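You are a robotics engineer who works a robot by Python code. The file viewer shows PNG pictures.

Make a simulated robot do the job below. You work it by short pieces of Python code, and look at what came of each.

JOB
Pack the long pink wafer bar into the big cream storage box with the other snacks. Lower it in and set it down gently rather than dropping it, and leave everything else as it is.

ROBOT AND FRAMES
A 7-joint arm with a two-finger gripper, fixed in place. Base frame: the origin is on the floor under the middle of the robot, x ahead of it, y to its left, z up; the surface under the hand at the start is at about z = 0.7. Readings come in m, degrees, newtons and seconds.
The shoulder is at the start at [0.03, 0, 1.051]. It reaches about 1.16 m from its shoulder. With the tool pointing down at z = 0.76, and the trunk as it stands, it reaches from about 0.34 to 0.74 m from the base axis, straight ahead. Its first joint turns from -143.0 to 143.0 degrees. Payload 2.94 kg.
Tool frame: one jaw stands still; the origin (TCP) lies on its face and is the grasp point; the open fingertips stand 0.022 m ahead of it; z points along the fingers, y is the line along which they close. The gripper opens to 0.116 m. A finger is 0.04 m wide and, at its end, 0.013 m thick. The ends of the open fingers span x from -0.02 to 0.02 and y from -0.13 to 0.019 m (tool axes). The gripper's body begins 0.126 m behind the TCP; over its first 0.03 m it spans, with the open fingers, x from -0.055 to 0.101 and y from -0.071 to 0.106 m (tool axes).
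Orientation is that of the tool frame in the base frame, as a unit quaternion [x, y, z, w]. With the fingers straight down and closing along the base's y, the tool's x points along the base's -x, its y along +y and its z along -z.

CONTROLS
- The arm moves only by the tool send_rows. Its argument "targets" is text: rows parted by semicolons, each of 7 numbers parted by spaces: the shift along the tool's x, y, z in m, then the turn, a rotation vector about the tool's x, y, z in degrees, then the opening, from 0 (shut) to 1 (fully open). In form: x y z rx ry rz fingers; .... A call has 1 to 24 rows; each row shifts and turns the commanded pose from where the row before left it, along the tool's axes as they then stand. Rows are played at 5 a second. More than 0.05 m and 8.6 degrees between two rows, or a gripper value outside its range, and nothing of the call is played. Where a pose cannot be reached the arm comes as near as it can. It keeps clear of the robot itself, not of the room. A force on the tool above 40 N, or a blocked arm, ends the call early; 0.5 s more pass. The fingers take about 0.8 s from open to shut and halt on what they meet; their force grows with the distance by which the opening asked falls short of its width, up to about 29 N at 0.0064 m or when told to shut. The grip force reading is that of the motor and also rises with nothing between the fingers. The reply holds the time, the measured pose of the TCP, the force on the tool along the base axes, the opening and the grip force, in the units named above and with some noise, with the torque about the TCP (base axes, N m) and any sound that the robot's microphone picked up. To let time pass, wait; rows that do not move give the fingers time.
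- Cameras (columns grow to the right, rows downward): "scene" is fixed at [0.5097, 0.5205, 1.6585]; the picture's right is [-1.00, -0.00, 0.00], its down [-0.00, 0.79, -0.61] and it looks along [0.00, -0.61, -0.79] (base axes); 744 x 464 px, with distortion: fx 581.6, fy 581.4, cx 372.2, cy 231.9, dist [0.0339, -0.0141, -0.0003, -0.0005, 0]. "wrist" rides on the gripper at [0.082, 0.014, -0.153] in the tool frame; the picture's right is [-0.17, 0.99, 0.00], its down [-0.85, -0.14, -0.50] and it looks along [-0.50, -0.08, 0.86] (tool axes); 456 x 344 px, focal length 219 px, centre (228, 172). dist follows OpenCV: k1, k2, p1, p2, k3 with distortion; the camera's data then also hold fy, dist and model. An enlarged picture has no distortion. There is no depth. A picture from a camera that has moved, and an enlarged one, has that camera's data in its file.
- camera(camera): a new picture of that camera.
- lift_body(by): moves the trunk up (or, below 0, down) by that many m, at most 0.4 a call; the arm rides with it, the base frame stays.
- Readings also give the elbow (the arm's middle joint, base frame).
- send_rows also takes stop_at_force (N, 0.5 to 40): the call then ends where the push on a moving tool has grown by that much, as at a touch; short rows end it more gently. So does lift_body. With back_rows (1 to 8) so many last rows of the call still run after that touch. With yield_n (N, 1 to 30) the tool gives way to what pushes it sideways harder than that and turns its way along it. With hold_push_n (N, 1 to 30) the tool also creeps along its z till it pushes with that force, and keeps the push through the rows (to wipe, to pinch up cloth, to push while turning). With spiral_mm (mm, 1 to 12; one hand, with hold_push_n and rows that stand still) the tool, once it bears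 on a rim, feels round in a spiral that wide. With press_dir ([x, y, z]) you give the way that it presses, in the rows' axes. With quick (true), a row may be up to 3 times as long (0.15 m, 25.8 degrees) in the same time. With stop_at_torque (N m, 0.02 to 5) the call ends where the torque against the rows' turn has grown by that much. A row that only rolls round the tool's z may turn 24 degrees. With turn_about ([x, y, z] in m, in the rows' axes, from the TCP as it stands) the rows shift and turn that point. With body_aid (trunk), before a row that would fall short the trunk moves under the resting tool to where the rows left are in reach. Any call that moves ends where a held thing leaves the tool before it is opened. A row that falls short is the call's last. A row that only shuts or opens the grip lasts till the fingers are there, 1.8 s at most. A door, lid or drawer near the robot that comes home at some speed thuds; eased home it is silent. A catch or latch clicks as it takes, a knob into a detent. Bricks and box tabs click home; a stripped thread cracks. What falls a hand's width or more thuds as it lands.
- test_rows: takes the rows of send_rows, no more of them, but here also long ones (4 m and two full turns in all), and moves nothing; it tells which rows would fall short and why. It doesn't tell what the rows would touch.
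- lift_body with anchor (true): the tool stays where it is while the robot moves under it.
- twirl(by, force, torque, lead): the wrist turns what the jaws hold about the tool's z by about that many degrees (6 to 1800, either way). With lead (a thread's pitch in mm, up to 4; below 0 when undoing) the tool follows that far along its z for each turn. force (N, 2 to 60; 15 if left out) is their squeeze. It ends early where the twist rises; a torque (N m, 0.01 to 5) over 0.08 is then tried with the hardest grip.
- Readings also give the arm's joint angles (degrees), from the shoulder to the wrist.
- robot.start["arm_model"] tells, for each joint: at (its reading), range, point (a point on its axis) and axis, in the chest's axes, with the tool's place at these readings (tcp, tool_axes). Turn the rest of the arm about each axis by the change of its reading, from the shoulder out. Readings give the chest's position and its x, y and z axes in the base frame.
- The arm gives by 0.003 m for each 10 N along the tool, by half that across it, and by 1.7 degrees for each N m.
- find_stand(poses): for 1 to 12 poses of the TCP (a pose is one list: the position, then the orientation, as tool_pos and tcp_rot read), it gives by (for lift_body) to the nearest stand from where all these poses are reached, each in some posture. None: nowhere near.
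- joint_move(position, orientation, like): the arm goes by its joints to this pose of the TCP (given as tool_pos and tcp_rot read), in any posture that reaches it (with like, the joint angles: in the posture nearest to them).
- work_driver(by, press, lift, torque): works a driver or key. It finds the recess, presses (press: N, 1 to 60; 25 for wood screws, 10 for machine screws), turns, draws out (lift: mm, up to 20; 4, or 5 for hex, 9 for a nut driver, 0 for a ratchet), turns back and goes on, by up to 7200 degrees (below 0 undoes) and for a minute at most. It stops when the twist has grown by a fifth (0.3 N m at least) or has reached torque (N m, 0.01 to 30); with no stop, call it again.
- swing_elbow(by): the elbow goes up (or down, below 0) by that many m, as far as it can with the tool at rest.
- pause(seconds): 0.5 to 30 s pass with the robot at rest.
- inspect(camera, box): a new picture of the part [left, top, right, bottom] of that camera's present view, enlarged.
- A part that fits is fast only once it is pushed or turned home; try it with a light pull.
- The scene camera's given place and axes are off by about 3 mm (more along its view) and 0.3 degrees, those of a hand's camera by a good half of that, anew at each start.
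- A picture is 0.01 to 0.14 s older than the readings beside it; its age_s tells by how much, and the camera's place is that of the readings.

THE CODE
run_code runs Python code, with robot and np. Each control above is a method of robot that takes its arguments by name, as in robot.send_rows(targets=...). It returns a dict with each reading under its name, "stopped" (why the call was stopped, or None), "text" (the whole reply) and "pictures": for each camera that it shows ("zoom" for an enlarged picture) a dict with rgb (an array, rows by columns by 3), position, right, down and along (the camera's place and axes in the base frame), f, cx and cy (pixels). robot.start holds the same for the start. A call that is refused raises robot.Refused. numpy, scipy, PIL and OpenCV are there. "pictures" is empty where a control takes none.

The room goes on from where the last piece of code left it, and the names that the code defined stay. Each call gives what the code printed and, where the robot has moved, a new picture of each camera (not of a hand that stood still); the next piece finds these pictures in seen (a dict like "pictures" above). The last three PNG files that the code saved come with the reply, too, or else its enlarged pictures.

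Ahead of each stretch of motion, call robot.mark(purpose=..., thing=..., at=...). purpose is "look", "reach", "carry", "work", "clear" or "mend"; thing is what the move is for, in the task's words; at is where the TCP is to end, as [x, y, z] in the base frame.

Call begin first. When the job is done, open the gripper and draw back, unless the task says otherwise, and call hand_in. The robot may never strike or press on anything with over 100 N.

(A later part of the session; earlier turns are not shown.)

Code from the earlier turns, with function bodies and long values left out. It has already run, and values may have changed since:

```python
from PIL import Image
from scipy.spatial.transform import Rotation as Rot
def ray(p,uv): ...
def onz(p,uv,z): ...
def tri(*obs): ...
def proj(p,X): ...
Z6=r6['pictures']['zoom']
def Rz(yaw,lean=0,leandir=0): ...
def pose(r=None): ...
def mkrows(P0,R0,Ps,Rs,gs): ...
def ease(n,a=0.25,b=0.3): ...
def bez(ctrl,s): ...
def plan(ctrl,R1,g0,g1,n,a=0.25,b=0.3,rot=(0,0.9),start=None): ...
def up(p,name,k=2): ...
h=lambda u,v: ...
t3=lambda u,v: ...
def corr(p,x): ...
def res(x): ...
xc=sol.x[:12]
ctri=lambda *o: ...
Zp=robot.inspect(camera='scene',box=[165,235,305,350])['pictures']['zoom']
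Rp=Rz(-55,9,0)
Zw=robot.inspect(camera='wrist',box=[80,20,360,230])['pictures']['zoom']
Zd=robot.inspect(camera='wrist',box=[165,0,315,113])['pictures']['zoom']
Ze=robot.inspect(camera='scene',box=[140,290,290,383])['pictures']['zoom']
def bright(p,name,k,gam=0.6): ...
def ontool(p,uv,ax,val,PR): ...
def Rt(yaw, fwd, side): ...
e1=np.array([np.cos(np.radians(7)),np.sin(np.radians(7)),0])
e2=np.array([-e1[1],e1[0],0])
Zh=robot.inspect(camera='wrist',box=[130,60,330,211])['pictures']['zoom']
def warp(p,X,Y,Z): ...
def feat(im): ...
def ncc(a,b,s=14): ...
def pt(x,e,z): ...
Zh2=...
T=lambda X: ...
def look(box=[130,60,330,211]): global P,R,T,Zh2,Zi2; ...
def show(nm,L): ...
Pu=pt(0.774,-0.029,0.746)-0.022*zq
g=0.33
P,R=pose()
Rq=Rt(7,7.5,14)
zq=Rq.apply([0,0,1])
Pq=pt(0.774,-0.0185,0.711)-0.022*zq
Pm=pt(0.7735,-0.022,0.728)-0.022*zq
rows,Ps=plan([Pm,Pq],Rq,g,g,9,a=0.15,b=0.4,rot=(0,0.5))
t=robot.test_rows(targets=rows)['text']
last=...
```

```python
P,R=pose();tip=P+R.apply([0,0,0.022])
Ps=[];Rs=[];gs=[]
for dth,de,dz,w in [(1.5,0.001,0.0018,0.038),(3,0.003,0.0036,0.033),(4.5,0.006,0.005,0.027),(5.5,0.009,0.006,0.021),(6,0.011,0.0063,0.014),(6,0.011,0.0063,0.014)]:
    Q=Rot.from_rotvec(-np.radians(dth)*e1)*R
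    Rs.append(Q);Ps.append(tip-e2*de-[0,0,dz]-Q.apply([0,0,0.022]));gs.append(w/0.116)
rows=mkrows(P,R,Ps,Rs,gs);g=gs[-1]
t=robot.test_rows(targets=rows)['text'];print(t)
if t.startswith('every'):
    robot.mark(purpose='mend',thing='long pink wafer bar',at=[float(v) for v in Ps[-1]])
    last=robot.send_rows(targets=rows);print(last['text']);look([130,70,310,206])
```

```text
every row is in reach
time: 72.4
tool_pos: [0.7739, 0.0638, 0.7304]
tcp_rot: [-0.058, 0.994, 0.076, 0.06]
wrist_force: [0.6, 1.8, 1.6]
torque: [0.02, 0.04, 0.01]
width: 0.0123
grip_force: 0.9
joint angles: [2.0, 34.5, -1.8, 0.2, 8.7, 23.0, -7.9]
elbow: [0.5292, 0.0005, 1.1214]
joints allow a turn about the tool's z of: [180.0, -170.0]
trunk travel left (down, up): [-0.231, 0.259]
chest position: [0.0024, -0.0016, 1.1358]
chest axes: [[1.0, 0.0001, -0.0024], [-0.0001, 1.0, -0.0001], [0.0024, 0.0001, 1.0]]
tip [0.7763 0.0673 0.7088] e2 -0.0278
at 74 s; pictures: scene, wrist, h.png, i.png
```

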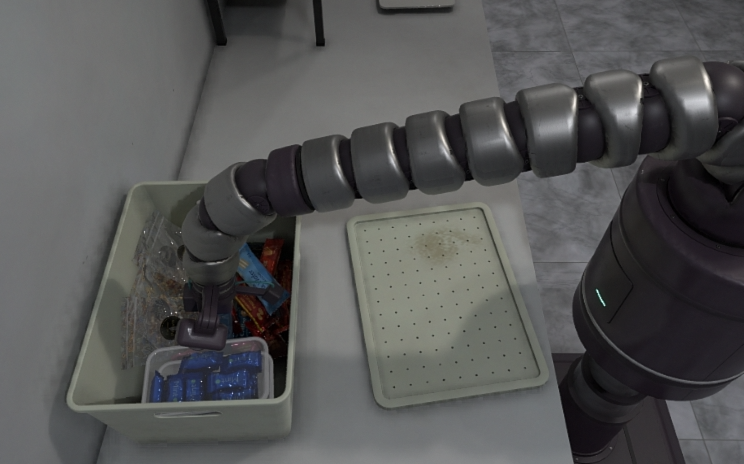

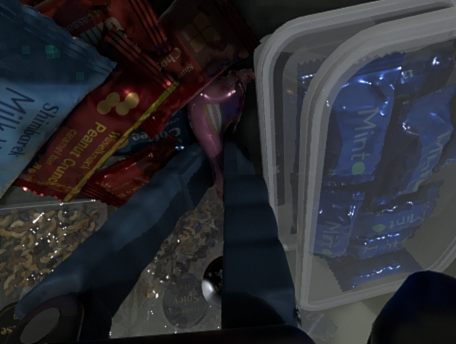

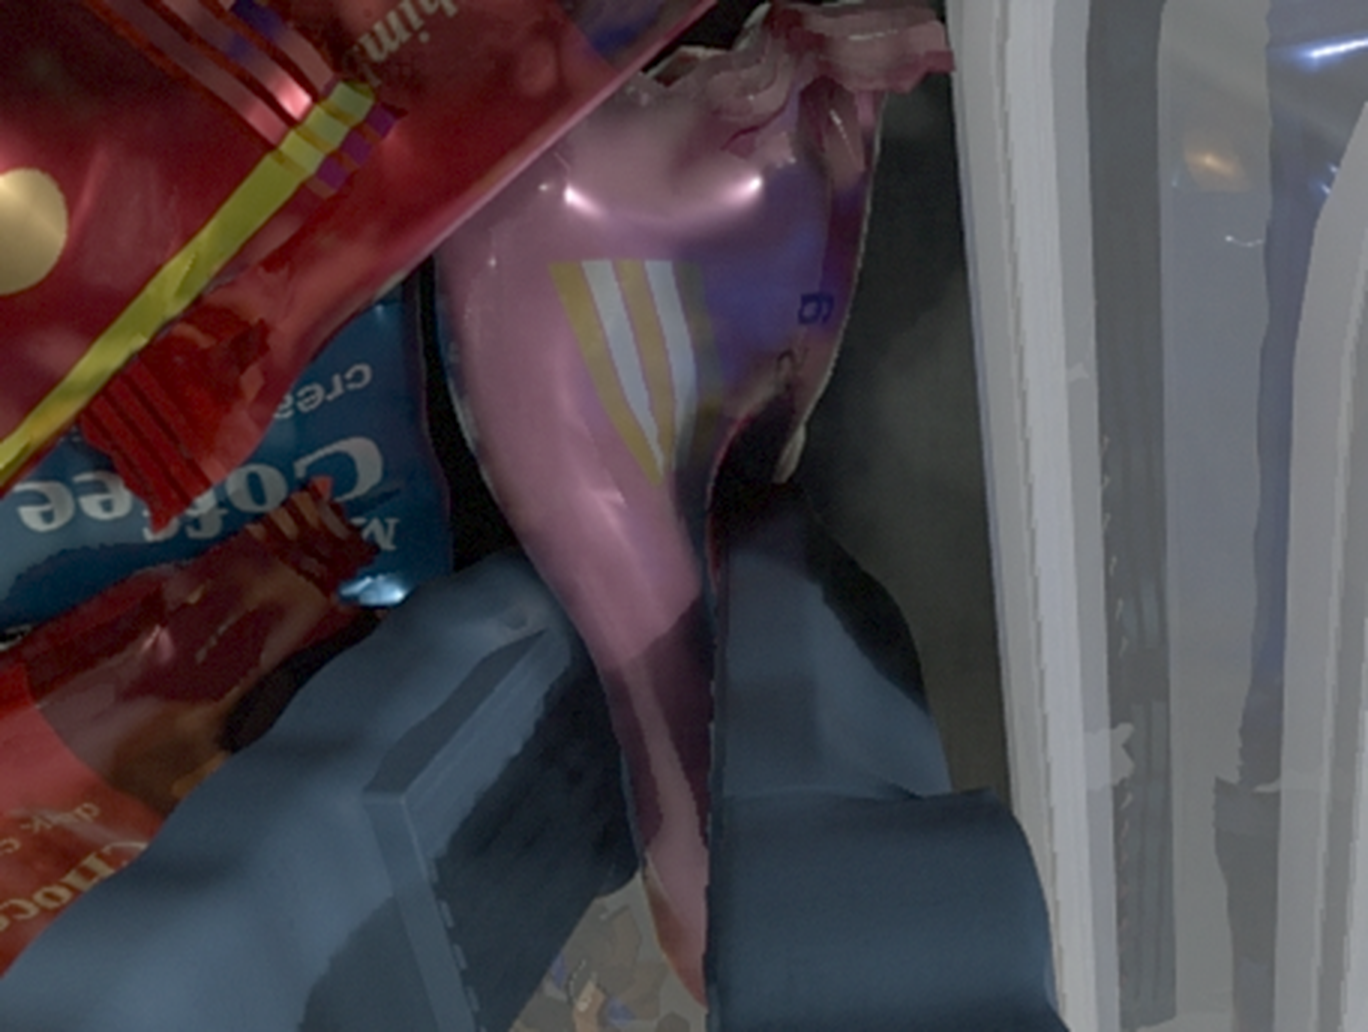

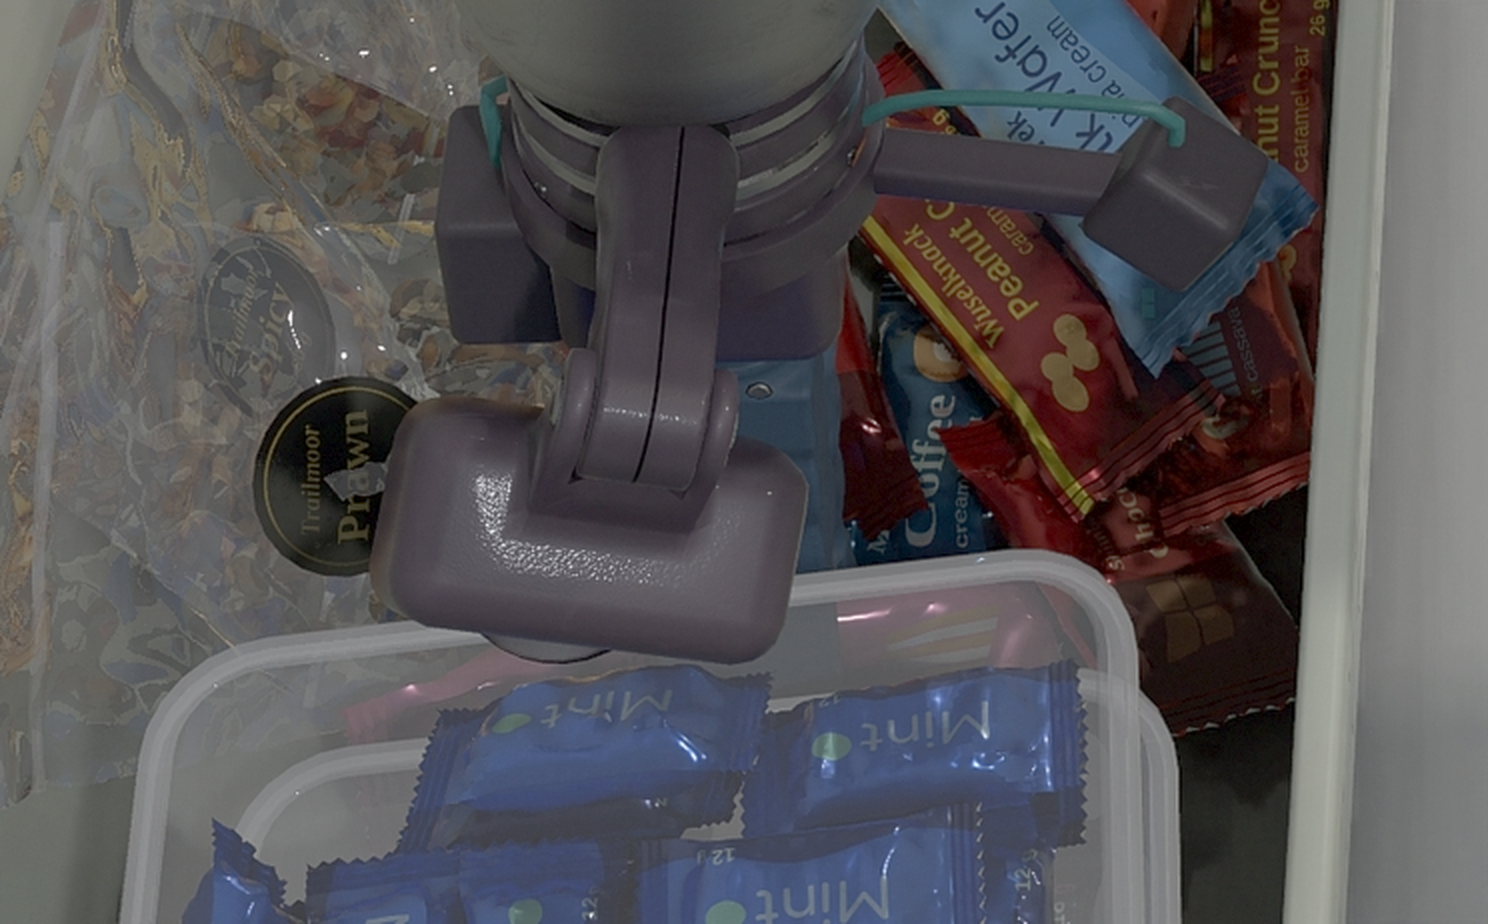

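```python
last=robot.send_rows(targets='0 0 0 0 0 0 0');print(last['text']);g=0
P,R=pose()
Pd=P+[0.006,0,0.05]-e2*0.01
rows,Ps=plan([P+[0.005,-0.005,0.02],Pd],R,0,0,9,a=0.4,b=0.25,rot=(0,1))
t=robot.test_rows(targets=rows)['text'];print(t)
if t.startswith('every'):
    robot.mark(purpose='mend',thing='long pink wafer bar',at=[float(v) for v in Pd])
    last=robot.send_rows(targets=rows);print(last['text']);look([110,50,330,216])
```

```text
time: 77.5
tool_pos: [0.774, 0.0637, 0.7304]
tcp_rot: [-0.058, 0.994, 0.076, 0.06]
wrist_force: [-1.0, 1.0, 4.6]
mean force: [0.2, 1.24, 3.97]
torque: [0.11, 0.08, 0.0]
width: 0.0024
grip_force: 16.8
joint angles: [2.1, 34.4, -1.8, 0.3, 8.8, 23.0, -7.9]
elbow: [0.5292, 0.0005, 1.1214]
joints allow a turn about the tool's z of: [180.0, -170.0]
trunk travel left (down, up): [-0.231, 0.259]
chest position: [0.0023, -0.0015, 1.1358]
chest axes: [[1.0, 0.0001, -0.0024], [-0.0001, 1.0, -0.0001], [0.0024, 0.0001, 1.0]]
max step 0.0084 0.0
every row is in reach
time: 80.6
tool_pos: [0.7815, 0.0517, 0.7797]
tcp_rot: [-0.058, 0.994, 0.076, 0.06]
wrist_force: [1.0, 0.1, -1.1]
torque: [-0.01, 0.03, -0.02]
width: 0.0024
grip_force: 17.0
joint angles: [3.0, 32.5, -1.9, 1.1, 9.0, 23.9, -8.3]
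elbow: [0.5332, -0.0044, 1.1619]
joints allow a turn about the tool's z of: [180.0, -170.0]
trunk travel left (down, up): [-0.231, 0.259]
chest position: [0.0026, -0.0017, 1.1358]
chest axes: [[1.0, 0.0, -0.0027], [0.0, 1.0, 0.0], [0.0027, 0.0, 1.0]]
tip [0.7839 0.0552 0.7581] e2 -0.0408
at 82 s; pictures: scene, wrist, h.png, i.png
```

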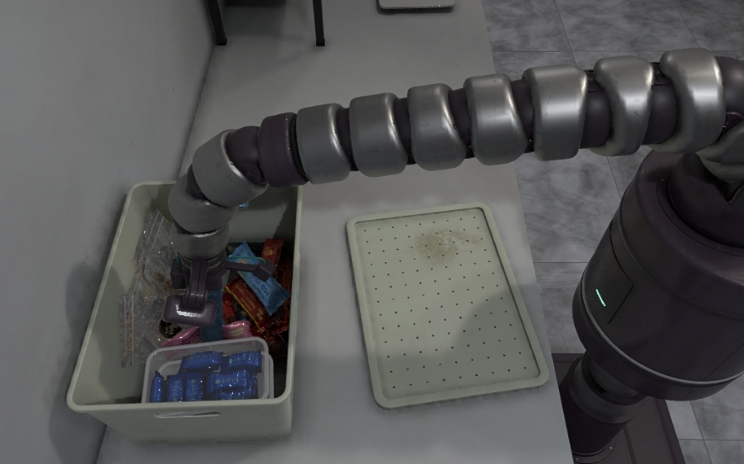

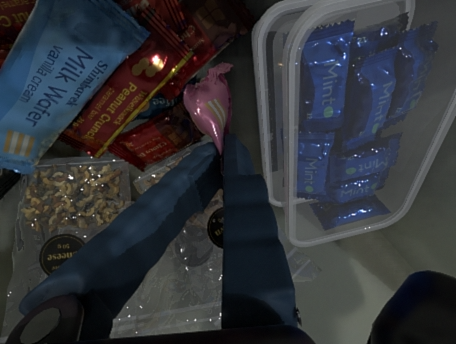

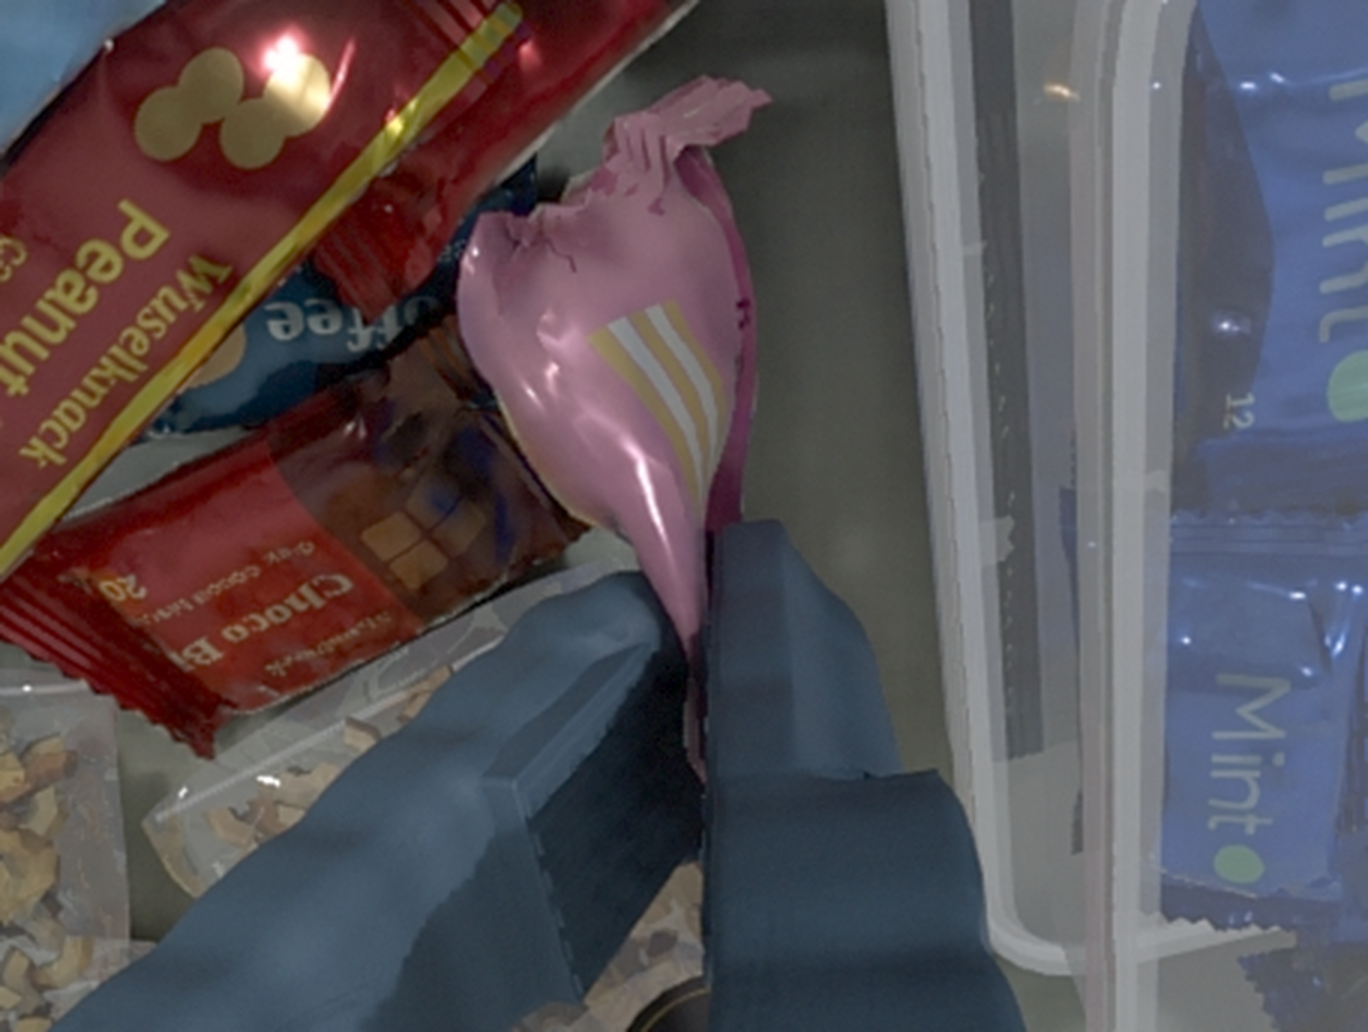

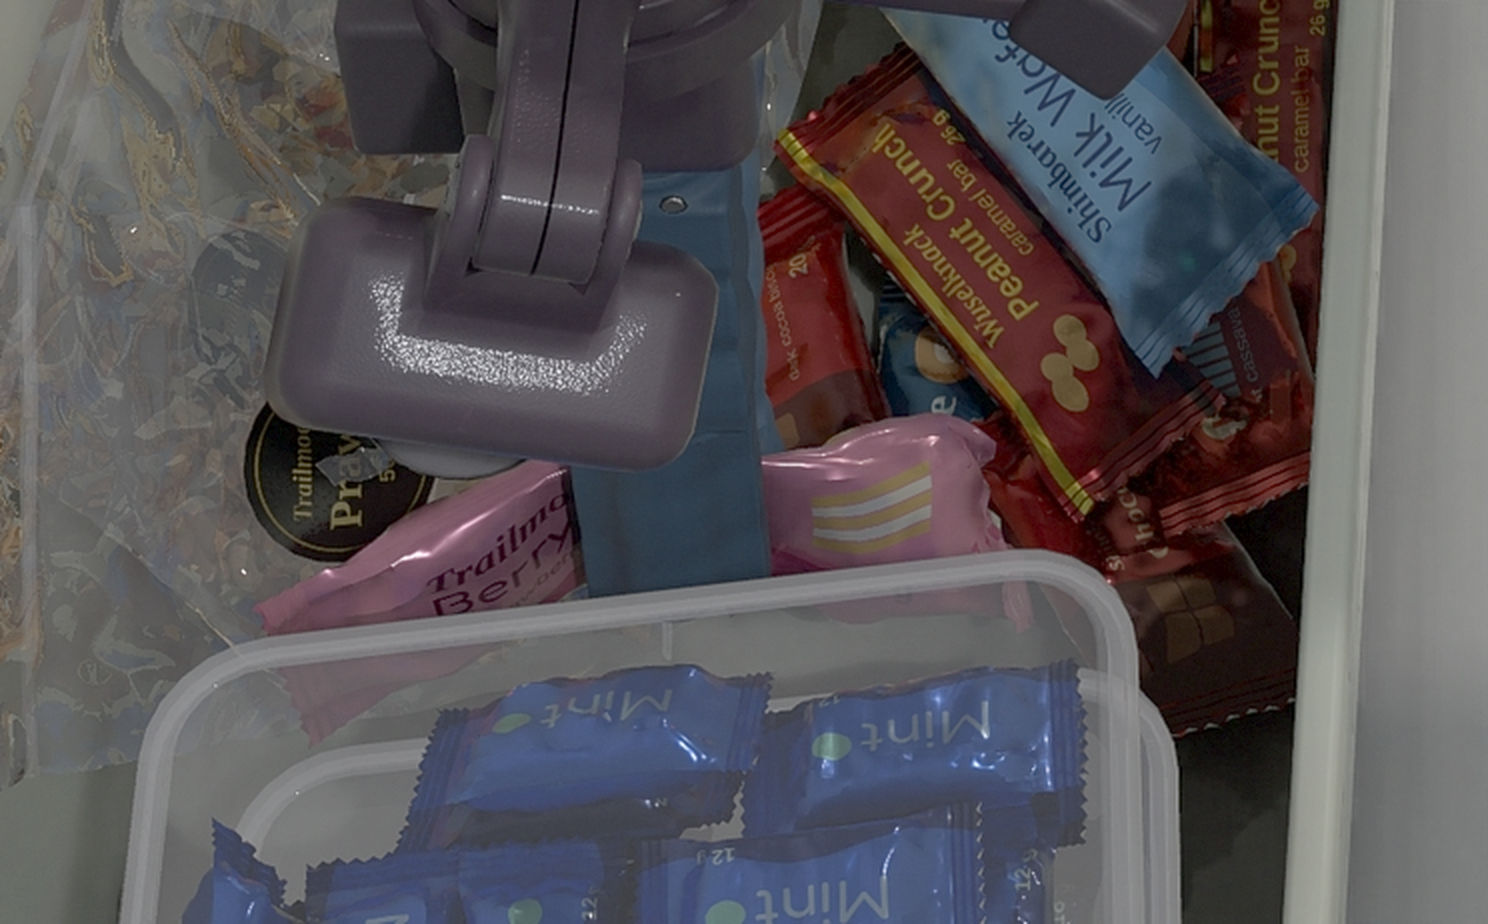

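```python
P,R=pose()
Pa2=np.array([0.775,-0.003,0.975])
rows,Ps=plan([P+[0,-0.025,0.04],Pa2+[0,0.0,-0.08],Pa2],Rp,0,0,17,a=0.3,b=0.3,rot=(0.12,1))
t=robot.test_rows(targets=rows)['text'];print(t)
if t.startswith('every'):
    robot.mark(purpose='mend',thing='long pink wafer bar',at=[float(v) for v in Pa2])
    last=robot.send_rows(targets=rows);print(last['text'])
    Zw2=robot.inspect(camera='wrist',box=[80,20,360,230])['pictures']['zoom'];bright(Zw2,'w3.png',3,0.7)
    Zs4=robot.inspect(camera='scene',box=[70,190,320,400])['pictures']['zoom'];bright(Zs4,'s.png',2,0.7)
```

```text
max step 0.0173 5.88
every row is in reach
time: 87.2
tool_pos: [0.7728, -0.0028, 0.973]
tcp_rot: [0.459, 0.885, 0.035, 0.072]
wrist_force: [0.5, -0.4, -0.5]
torque: [0.0, -0.02, 0.01]
width: 0.0024
grip_force: 16.1
joint angles: [-7.3, 23.7, 5.1, 5.9, -3.2, 25.3, 52.9]
elbow: [0.502, 0.0076, 1.3361]
joints allow a turn about the tool's z of: [120.0, -230.0]
trunk travel left (down, up): [-0.231, 0.259]
chest position: [0.0025, -0.0016, 1.1358]
chest axes: [[1.0, 0.0, -0.0026], [0.0, 1.0, -0.0001], [0.0026, 0.0001, 1.0]]
at 88 s; pictures: scene, wrist, w3.png, s.png
```

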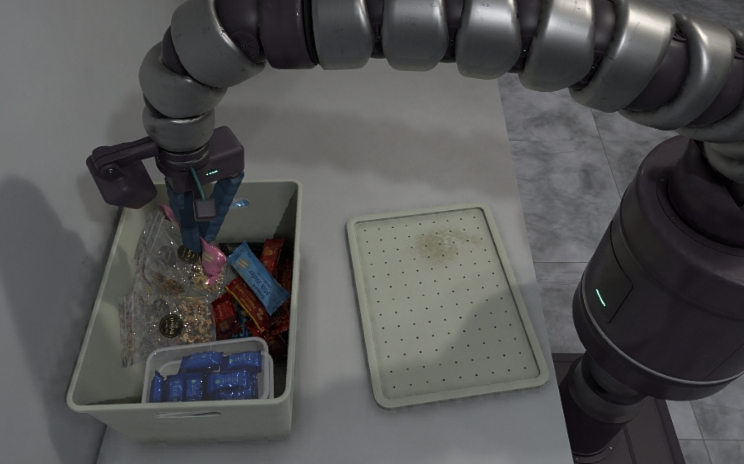

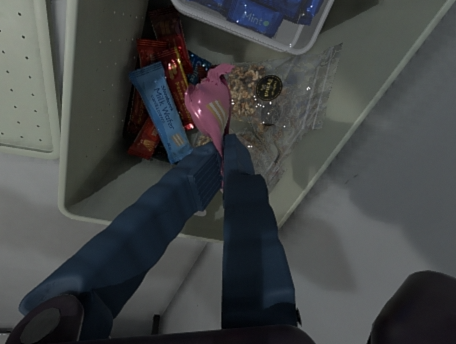

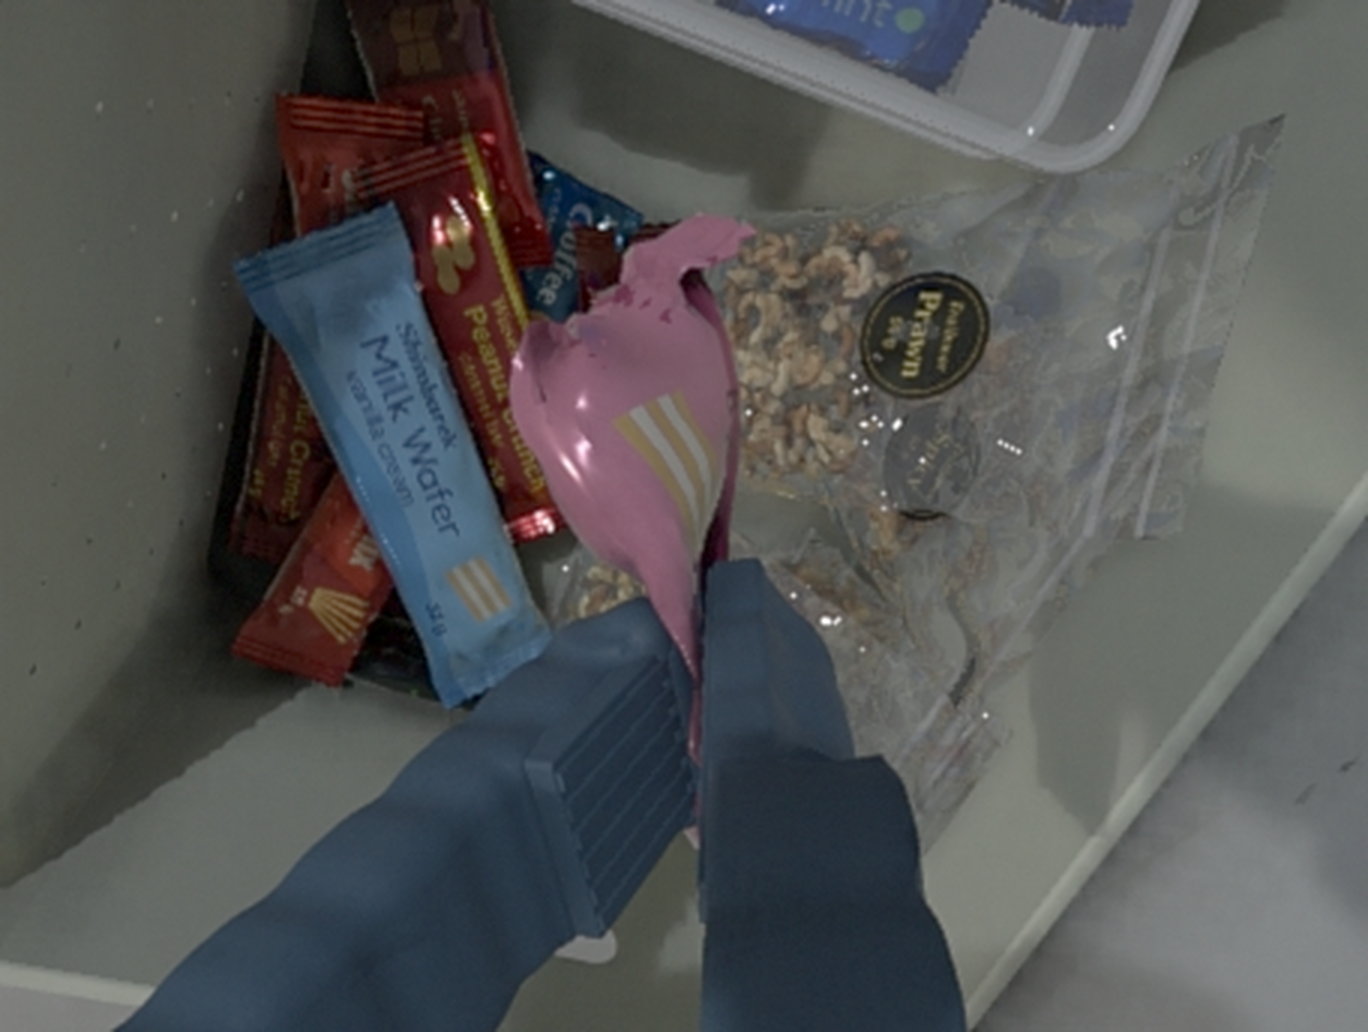

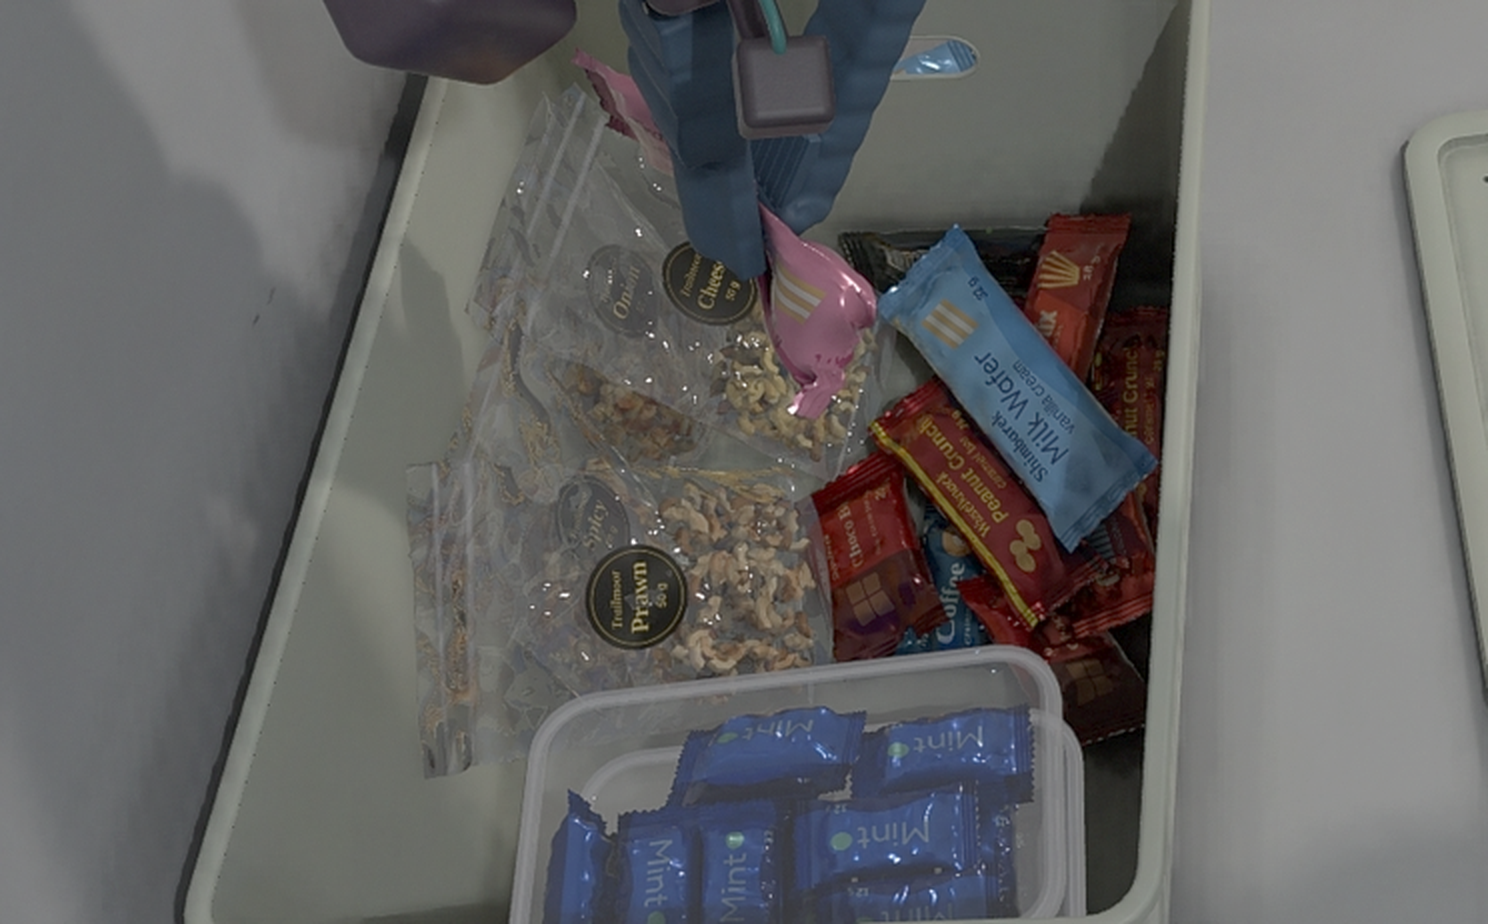

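```python
Zw3=robot.inspect(camera='wrist',box=[215,30,365,143])['pictures']['zoom']
Zs5=robot.inspect(camera='scene',box=[105,270,265,375])['pictures']['zoom']
bright(Zw3,'a.png',3,0.8);bright(Zs5,'b.png',2,0.8)
A=Image.fromarray(Zw['rgb'][70:260,220:440]).resize((880,760),Image.LANCZOS)
B=Image.fromarray(Z6['rgb'][82:462,60:440]).resize((760,760),Image.LANCZOS)
im=np.hstack([np.array(A),np.array(B)]).astype(float);Image.fromarray(np.clip((im-20)*2.6,0,255).astype(np.uint8)).save('c.png')
```

```text
at 88 s; pictures: a.png, b.png, c.png
```

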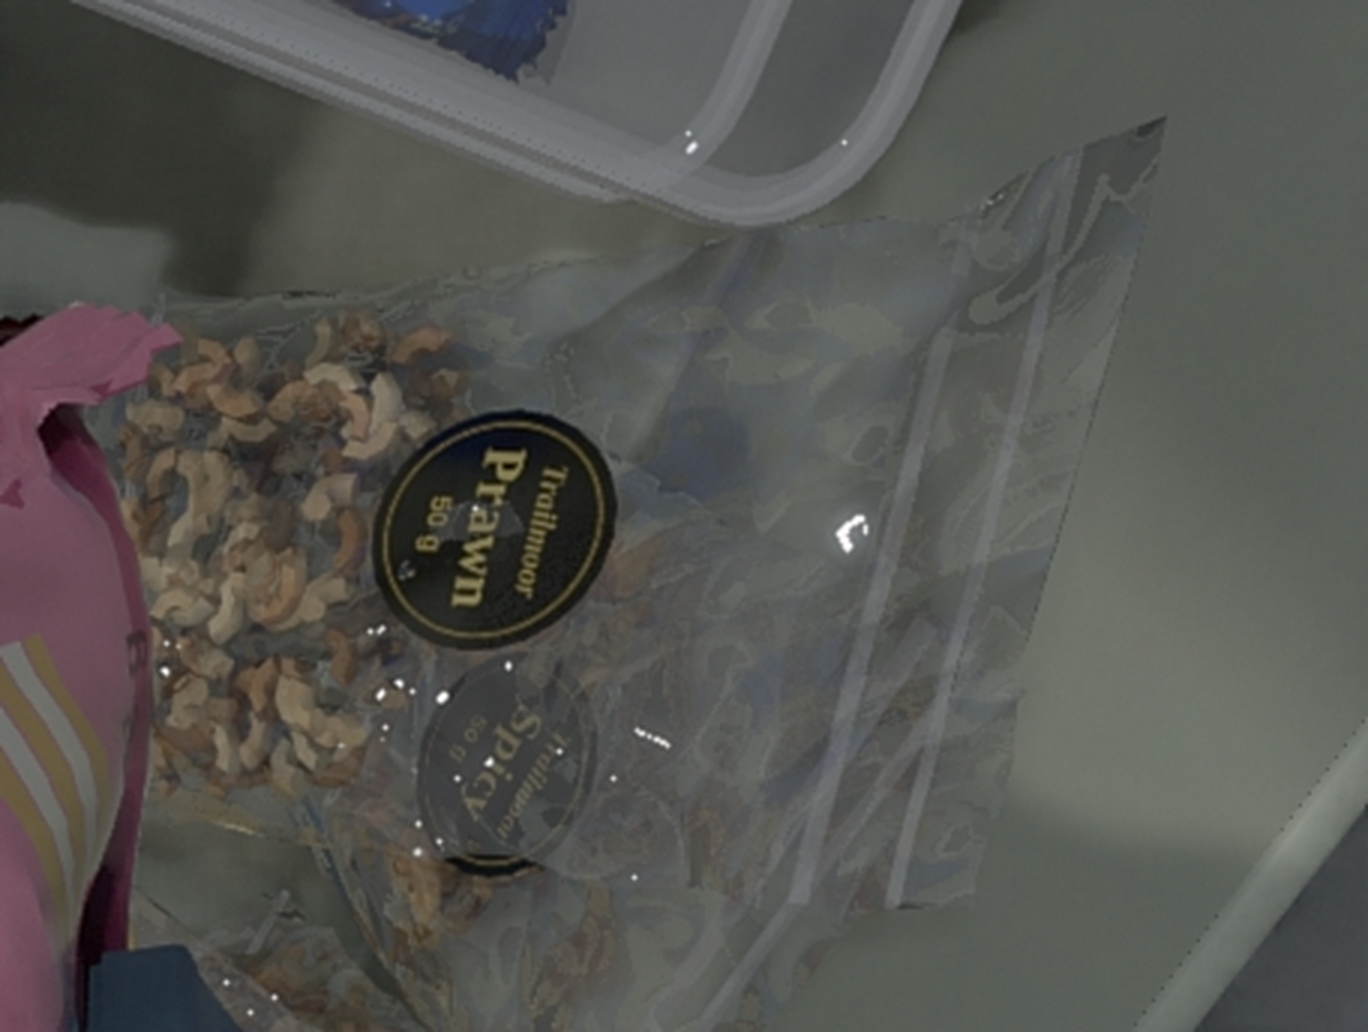

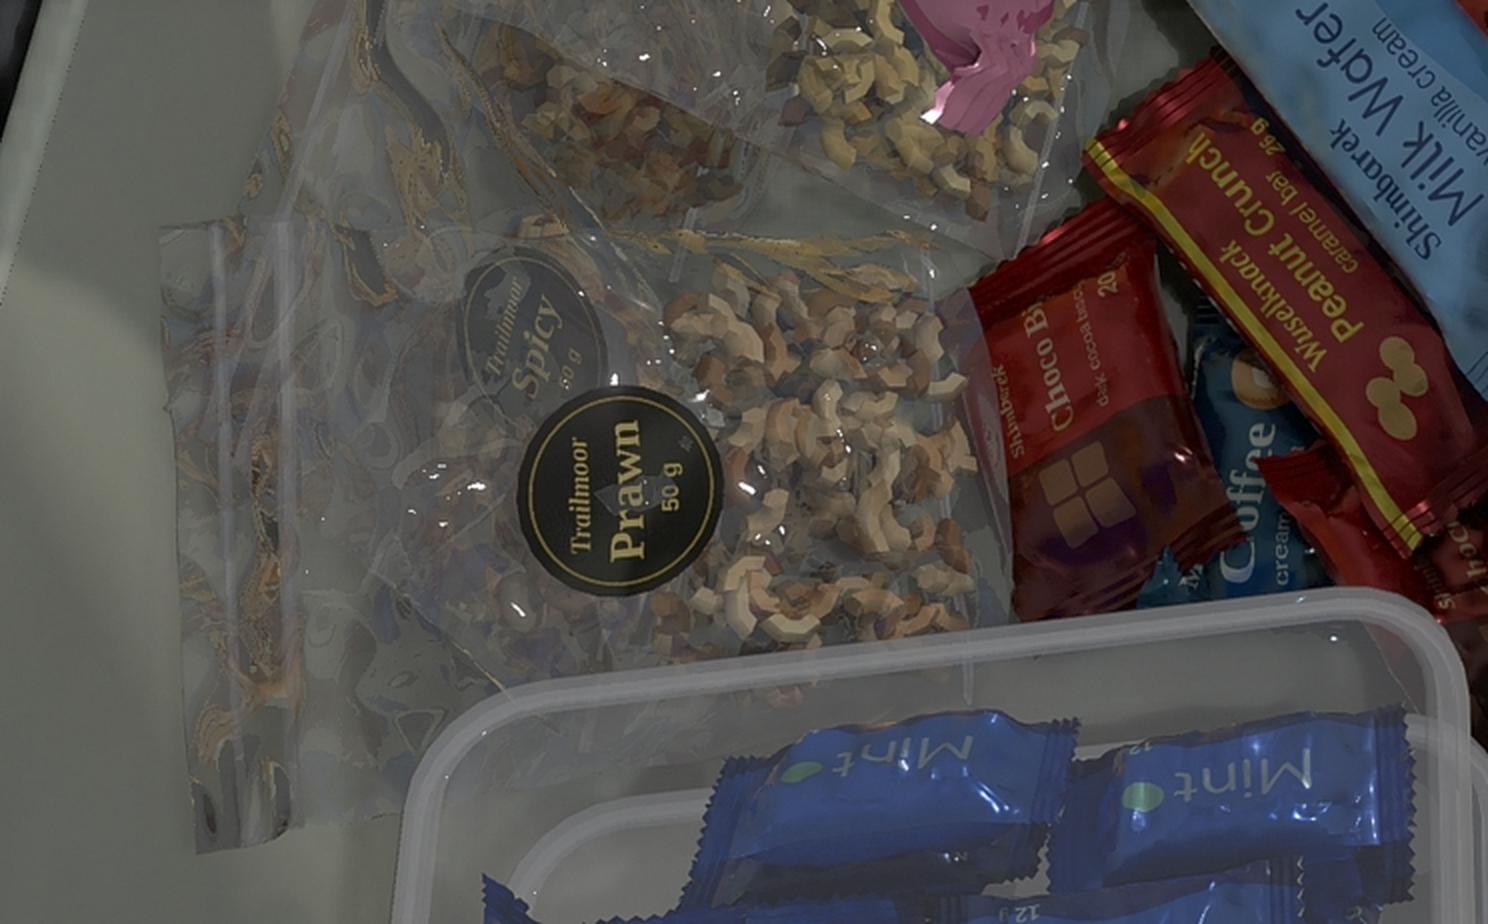

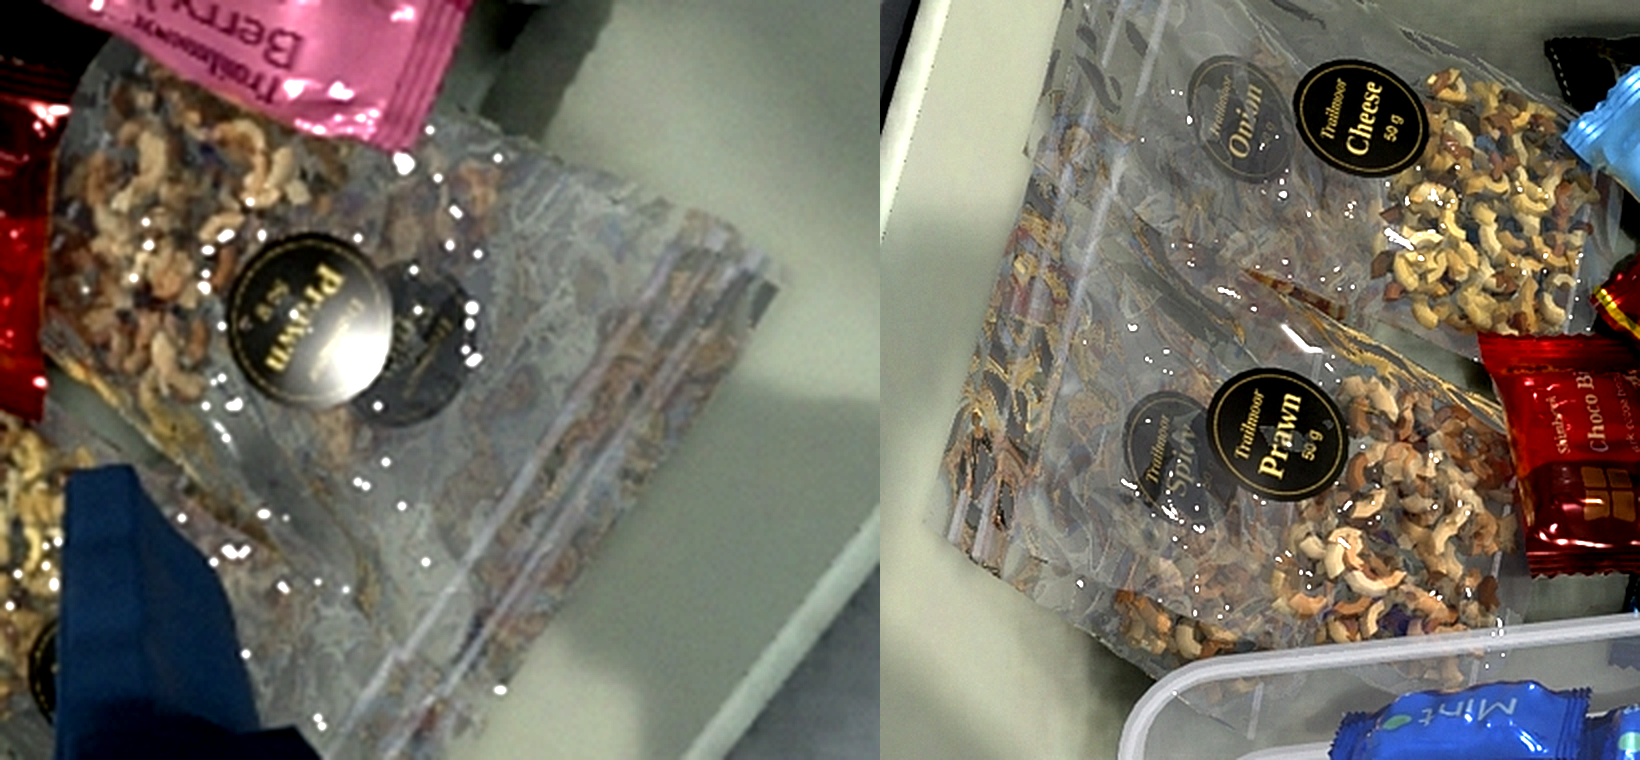

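```python
cA=lambda u,v:(220+u/4,70+v/4);cB=lambda u,v:(60+(u-880)/2,82+v/2)
now=dict(label=[(Zw3,t3(495,529)),(Zs5,h(620,490))],P=[(Zw3,t3(486,449)),(Zs5,h(643,560))],n=[(Zw3,t3(453,606)),(Zs5,h(637,420))],
 topP=[(Zw3,t3(1167,116)),(Zs5,h(196,853))],topM=[(Zw3,t3(973,906)),(Zs5,h(159,227))],botP=[(Zw3,t3(162,297)),(Zs5,h(969,703))],nut=[(Zw3,t3(345,655)),(Zs5,h(778,350))],spicy=[(Zw3,t3(507,768)),(Zs5,h(532,336))])
bef=dict(label=[(Zw,t3(892,450)),(Ze,h(330,172))],P=[(Zw,cA(318,265)),(Ze,h(335,243))],n=[(Zw,cA(271,360)),(Ze,h(367,108))],
 topP=[(Zw,cA(790,272)),(Z6,cB(922,520))],spicy=[(Zw,cA(405,345)),(Ze,h(172,212))],botP=[(Zd,t3(630,625)),(Ze,h(680,420))])
N={k:ctri(*v) for k,v in now.items()};Bf={k:ctri(*v) for k,v in bef.items()}
for k in N:print(k,N[k],Bf.get(k))
u=lambda v:v/np.linalg.norm(v)
def fr(D):
    a=u(D['n'][0]-D['P'][0]);b=D['topP'][0]-D['label'][0];b=u(b-a*(a@b));return np.array([a,b,np.cross(a,b)]).T
print(np.degrees(Rot.from_matrix(fr(N)@fr(Bf).T).as_rotvec()),np.degrees(Rot.from_matrix(fr(N)@fr(Bf).T).magnitude()))
print('text dir',u(N['n'][0]-N['P'][0]),u(Bf['n'][0]-Bf['P'][0]),'top edge',u(N['topM'][0]-N['topP'][0]),np.linalg.norm(N['topM'][0]-N['topP'][0]))
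print('side',u(N['topP'][0]-N['botP'][0]),np.linalg.norm(N['topP'][0]-N['botP'][0]))
print('diag',u(N['topP'][0]-N['label'][0]),u(Bf['topP'][0]-Bf['label'][0]))
Zs5c=corr(Zs5,xc);Zpc=corr(Zp,xc)
print('choco now',[onz(Zs5c,h(*uv),z).round(3) for uv,z in [((1082,494),0.727),((1247,537),0.727),((1105,200),0.715),((1020,620),0.712),((965,285),0.712)]])
print('choco before',[onz(Zpc,h(*uv),z).round(3) for uv,z in [((681,657),0.745),((811,755),0.726),((580,765),0.749),((512,447),0.755)]])
P,R=pose();T=lambda X:R.inv().apply(np.array(X)-P).round(4)
for obs in ([(Zw2,t3(755,232)),(Zs4,h(790,410))],[(Zw2,t3(612,420)),(Zs4,h(825,295))],[(Zw2,t3(527,322)),(Zs4,h(872,322))]):
    X,e=ctri(*obs);print('bar',T(X),e)
print('far end',[ontool(Zs4,h(*uv),1,y,(P,R)) for uv in [(574,52),(610,125)] for y in (0.0,0.02)])
```

```text
label (array([0.8465, 0.0498, 0.7882]), [0.0006, 0.0006]) (array([0.8473, 0.0187, 0.7954]), [0.0003, 0.0003])
P (array([0.8427, 0.0592, 0.7778]), [0.0004, 0.0004]) (array([0.8452, 0.0296, 0.7901]), [0.0001, 0.0001])
n (array([0.8451, 0.0366, 0.7917]), [0.0006, 0.0006]) (array([0.8428, 0.0074, 0.7977]), [0.0003, 0.0003])
topP (array([0.8924, 0.1389, 0.8207]), [0.0005, 0.0005]) (array([0.9108, 0.0752, 0.8479]), [0.0005, 0.0005])
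topM (array([0.909 , 0.0405, 0.8678]), [0.0001, 0.0001]) None
botP (array([0.7981, 0.0523, 0.7033]), [0.0006, 0.0006]) (array([0.7874, 0.0513, 0.7682]), [0.0, 0.0])
nut (array([0.8245, 0.0236, 0.7977]), [0.0058, 0.0058]) None
spicy (array([0.8709, 0.0159, 0.7875]), [0.0004, 0.0004]) (array([0.8766, 0.0211, 0.7858]), [0.0003, 0.0003])
[-12.68085127  -1.40746287  12.84572998] 18.10518487387124
text dir [ 0.09008753 -0.8483242   0.52175692] [-0.10174974 -0.94118506  0.3222075 ] top edge [ 0.15043411 -0.8917299   0.42683413] 0.1103473153275602
side [0.54286197 0.49853496 0.67584301] 0.17370898076956176
diag [0.43562683 0.84562855 0.30845037] [0.63561207 0.5655446  0.52550604]
choco now [array([0.775, 0.017, 0.727]), array([0.74 , 0.027, 0.727]), array([ 0.785, -0.06 ,  0.715]), array([0.788, 0.038, 0.712]), array([ 0.813, -0.041,  0.712])]
choco before [array([0.767, 0.009, 0.745]), array([0.74 , 0.023, 0.726]), array([0.784, 0.038, 0.749]), array([ 0.811, -0.039,  0.755])]
bar [0.0701 0.0172 0.0266] [0.0009, 0.0009]
bar [ 0.0518 -0.0061 -0.0006] [0.0003, 0.0003]
bar [ 0.0658 -0.0156  0.0038] [0.0004, 0.0004]
far end [array([-0.1694,  0.    ,  0.1084]), array([-0.0916,  0.02  ,  0.0141]), array([-0.1381,  0.    ,  0.12  ]), array([-0.0639,  0.02  ,  0.0244])]
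at 88 s; pictures: none, as the robot has not moved
```

```python
Zh9=Zh2
nowc=dict(logo=[(Zh9,t3(420,535)),(Zs5,h(1082,494))],g20=[(Zh9,t3(125,590)),(Zs5,h(1106,283))],C=[(Zh9,t3(335,595)),(Zs5,h(1064,413))],S=[(Zh9,t3(388,622)),(Zs5,h(1018,451))],d=[(Zh9,t3(310,548)),(Zs5,h(1102,402))],k=[(Zh9,t3(275,672)),(Zs5,h(998,372))],B=[(Zh9,t3(203,655)),(Zs5,h(1035,322))])
befc=dict(logo=[(Zd,t3(402,790)),(Ze,h(866,262)),(Zh,t3(265,515))],g20=[(Zd,t3(308,1000)),(Ze,h(906,88))],C=[(Zd,t3(391,888)),(Ze,h(849,187)),(Zh,t3(168,566))],S=[(Zd,t3(446,894)),(Ze,h(793,195)),(Zh,t3(207,615))],d=[(Zd,t3(337,865)),(Ze,h(909,195)),(Zh,t3(146,495))],k=[(Zd,t3(440,995)),(Ze,h(773,115)),(Zh,t3(103,668))],B=[(Zd,t3(378,1015)),(Ze,h(826,86)),(Zh,t3(38,622))])
Nc={k:ctri(*v) for k,v in nowc.items()};Bc={k:ctri(*v) for k,v in befc.items()}
for k in Nc:print(k,Nc[k],Bc[k])
A_=np.array([Nc[k][0] for k in Nc]);B_=np.array([Bc[k][0] for k in Nc])
r_,e_=Rot.align_vectors(A_-A_.mean(0),B_-B_.mean(0));print(np.degrees(r_.as_rotvec()),np.degrees(r_.magnitude()),e_,A_.mean(0)-B_.mean(0))
for X in (A_,B_):print(np.linalg.svd(X-X.mean(0))[2][2])
def onx(p,uv,x):
    o,d=ray(corr(p,xc),uv);return o+d*(x-o[0])/d[0]
print([onx(Zw,cA(*uv),x).round(3) for uv,x in [((790,272),0.9108),((440,735),0.915)]])
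print([ctri((Zw,cA(450,725)),(Z6,cB(1040,135)))])
```

```text
logo (array([0.7797, 0.0101, 0.7147]), [0.0009, 0.0009]) (array([0.7675, 0.0077, 0.7447]), [0.0017, 0.0006, 0.0013])
g20 (array([ 0.7798, -0.0351,  0.7233]), [0.0005, 0.0005]) (array([ 0.7677, -0.0338,  0.7366]), [0.0001, 0.0001])
C (array([ 0.7837, -0.0036,  0.7244]), [0.0009, 0.0009]) (array([ 0.7728, -0.0081,  0.7451]), [0.0014, 0.0004, 0.0016])
S (array([0.793 , 0.0026, 0.719 ]), [0.0006, 0.0006]) (array([ 0.7815, -0.0044,  0.7477]), [0.0013, 0.0002, 0.0011])
d (array([ 0.7759, -0.0061,  0.7239]), [0.0004, 0.0004]) (array([ 0.7631, -0.0094,  0.7399]), [0.0013, 0.0004, 0.0014])
k (array([ 0.8013, -0.0178,  0.7166]), [0.001, 0.001]) (array([ 0.7882, -0.0219,  0.7469]), [0.0015, 0.0001, 0.0015])
B (array([ 0.7941, -0.0273,  0.7208]), [0.0008, 0.0008]) (array([ 0.7801, -0.0301,  0.7437]), [0.001, 0.0003, 0.0011])
[-17.4784145   32.09136685   3.54361011] 36.71386621369042 0.008524944619966295 [ 0.01237143  0.00325714 -0.02312857]
[-0.22876049 -0.11702338 -0.96642339]
[ 0.35942073  0.17145226 -0.91728995]
[array([0.911, 0.075, 0.847]), array([ 0.915, -0.05 ,  0.836])]
[(array([ 0.9115, -0.0449,  0.8444]), [0.0021, 0.0021])]
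at 88 s; pictures: none, as the robot has not moved
```

```python
for nm,obs in dict(logo=[(Zw2,t3(478,590)),(Zs4,h(950,323))],r=[(Zw2,t3(458,530)),(Zs4,h(975,358))],g=[(Zw2,t3(436,622)),(Zs4,h(977,289))],c1=[(Zw2,t3(443,708)),(Zs4,h(957,226))],c2=[(Zw2,t3(553,635)),(Zs4,h(875,303))],M=[(Zw2,t3(378,348)),(Zs4,h(1055,458))],stix=[(Zw2,t3(338,615)),(Zs4,h(1058,270))]).items():print(nm,ctri(*obs))
P,R=pose()
Rl=Rt(-15,6,-8)
Pl=np.array([0.757,-0.088,0.788]);Ph=Pl+[0,0,0.035]
for nm,v in dict(cam=[0.092,0.014,-0.142],cam2=[0.108,0.014,-0.168],fing=[-0.02,-0.076,-0.114],fing2=[-0.02,-0.07,-0.08],body=[-0.055,-0.071,-0.126],far=[-0.092,0.02,0.02],near=[0.07,0.017,0.027]).items():print(nm,(Pl+Rl.apply(v)).round(3))
rows,Ps=plan([Ph+[0.003,0.02,0.12],Ph+[0,0,0.06],Ph],Rl,0,0,15,a=0.25,b=0.45,rot=(0,0.8))
t=robot.test_rows(targets=rows+'; 0 0 0.045 0 0 0 0')['text'];print(t)
if t.startswith('every'):
    robot.mark(purpose='carry',thing='long pink wafer bar',at=[float(v) for v in Pl])
    last=robot.send_rows(targets=rows);print(last['text'])
    Zw4=robot.inspect(camera='wrist',box=[100,10,420,251])['pictures']['zoom'];bright(Zw4,'w3.png',3,0.7)
    Zs6=robot.inspect(camera='scene',box=[120,205,310,335])['pictures']['zoom'];bright(Zs6,'s.png',2,0.7)
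```

```text
logo (array([ 0.7532, -0.0981,  0.7566]), [0.0005, 0.0005])
r (array([ 0.7388, -0.0761,  0.7625]), [0.0007, 0.0007])
g (array([ 0.7435, -0.1151,  0.758 ]), [0.0001, 0.0001])
c1 (array([ 0.7578, -0.1525,  0.7534]), [0.0002, 0.0002])
c2 (array([ 0.7819, -0.0975,  0.7722]), [0.0003, 0.0003])
M (array([ 0.6984, -0.0263,  0.7656]), [0.0002, 0.0002])
stix (array([ 0.7105, -0.1266,  0.7558]), [0.0004, 0.0004])
cam [ 0.663 -0.029  0.916]
cam2 [ 0.645 -0.021  0.94 ]
fing [ 0.749 -0.147  0.913]
fing2 [ 0.753 -0.147  0.879]
body [ 0.784 -0.149  0.928]
far [ 0.852 -0.094  0.775]
near [ 0.696 -0.059  0.752]
max step 0.0189 5.41
every row is in reach
time: 91.2
tool_pos: [0.7578, -0.0858, 0.8236]
tcp_rot: [0.129, 0.988, -0.075, 0.042]
wrist_force: [-0.6, -0.2, -0.8]
torque: [0.0, 0.0, 0.01]
width: 0.0018
grip_force: 16.7
joint angles: [3.5, 29.2, -0.7, 4.3, -9.6, 23.8, 15.5]
elbow: [0.5272, -0.0242, 1.2203]
joints allow a turn about the tool's z of: [160.0, -190.0]
trunk travel left (down, up): [-0.231, 0.259]
chest position: [0.0026, -0.002, 1.1358]
chest axes: [[1.0, 0.0, -0.0026], [0.0, 1.0, 0.0002], [0.0026, -0.0002, 1.0]]
at 92 s; pictures: scene, wrist, w3.png, s.png
```

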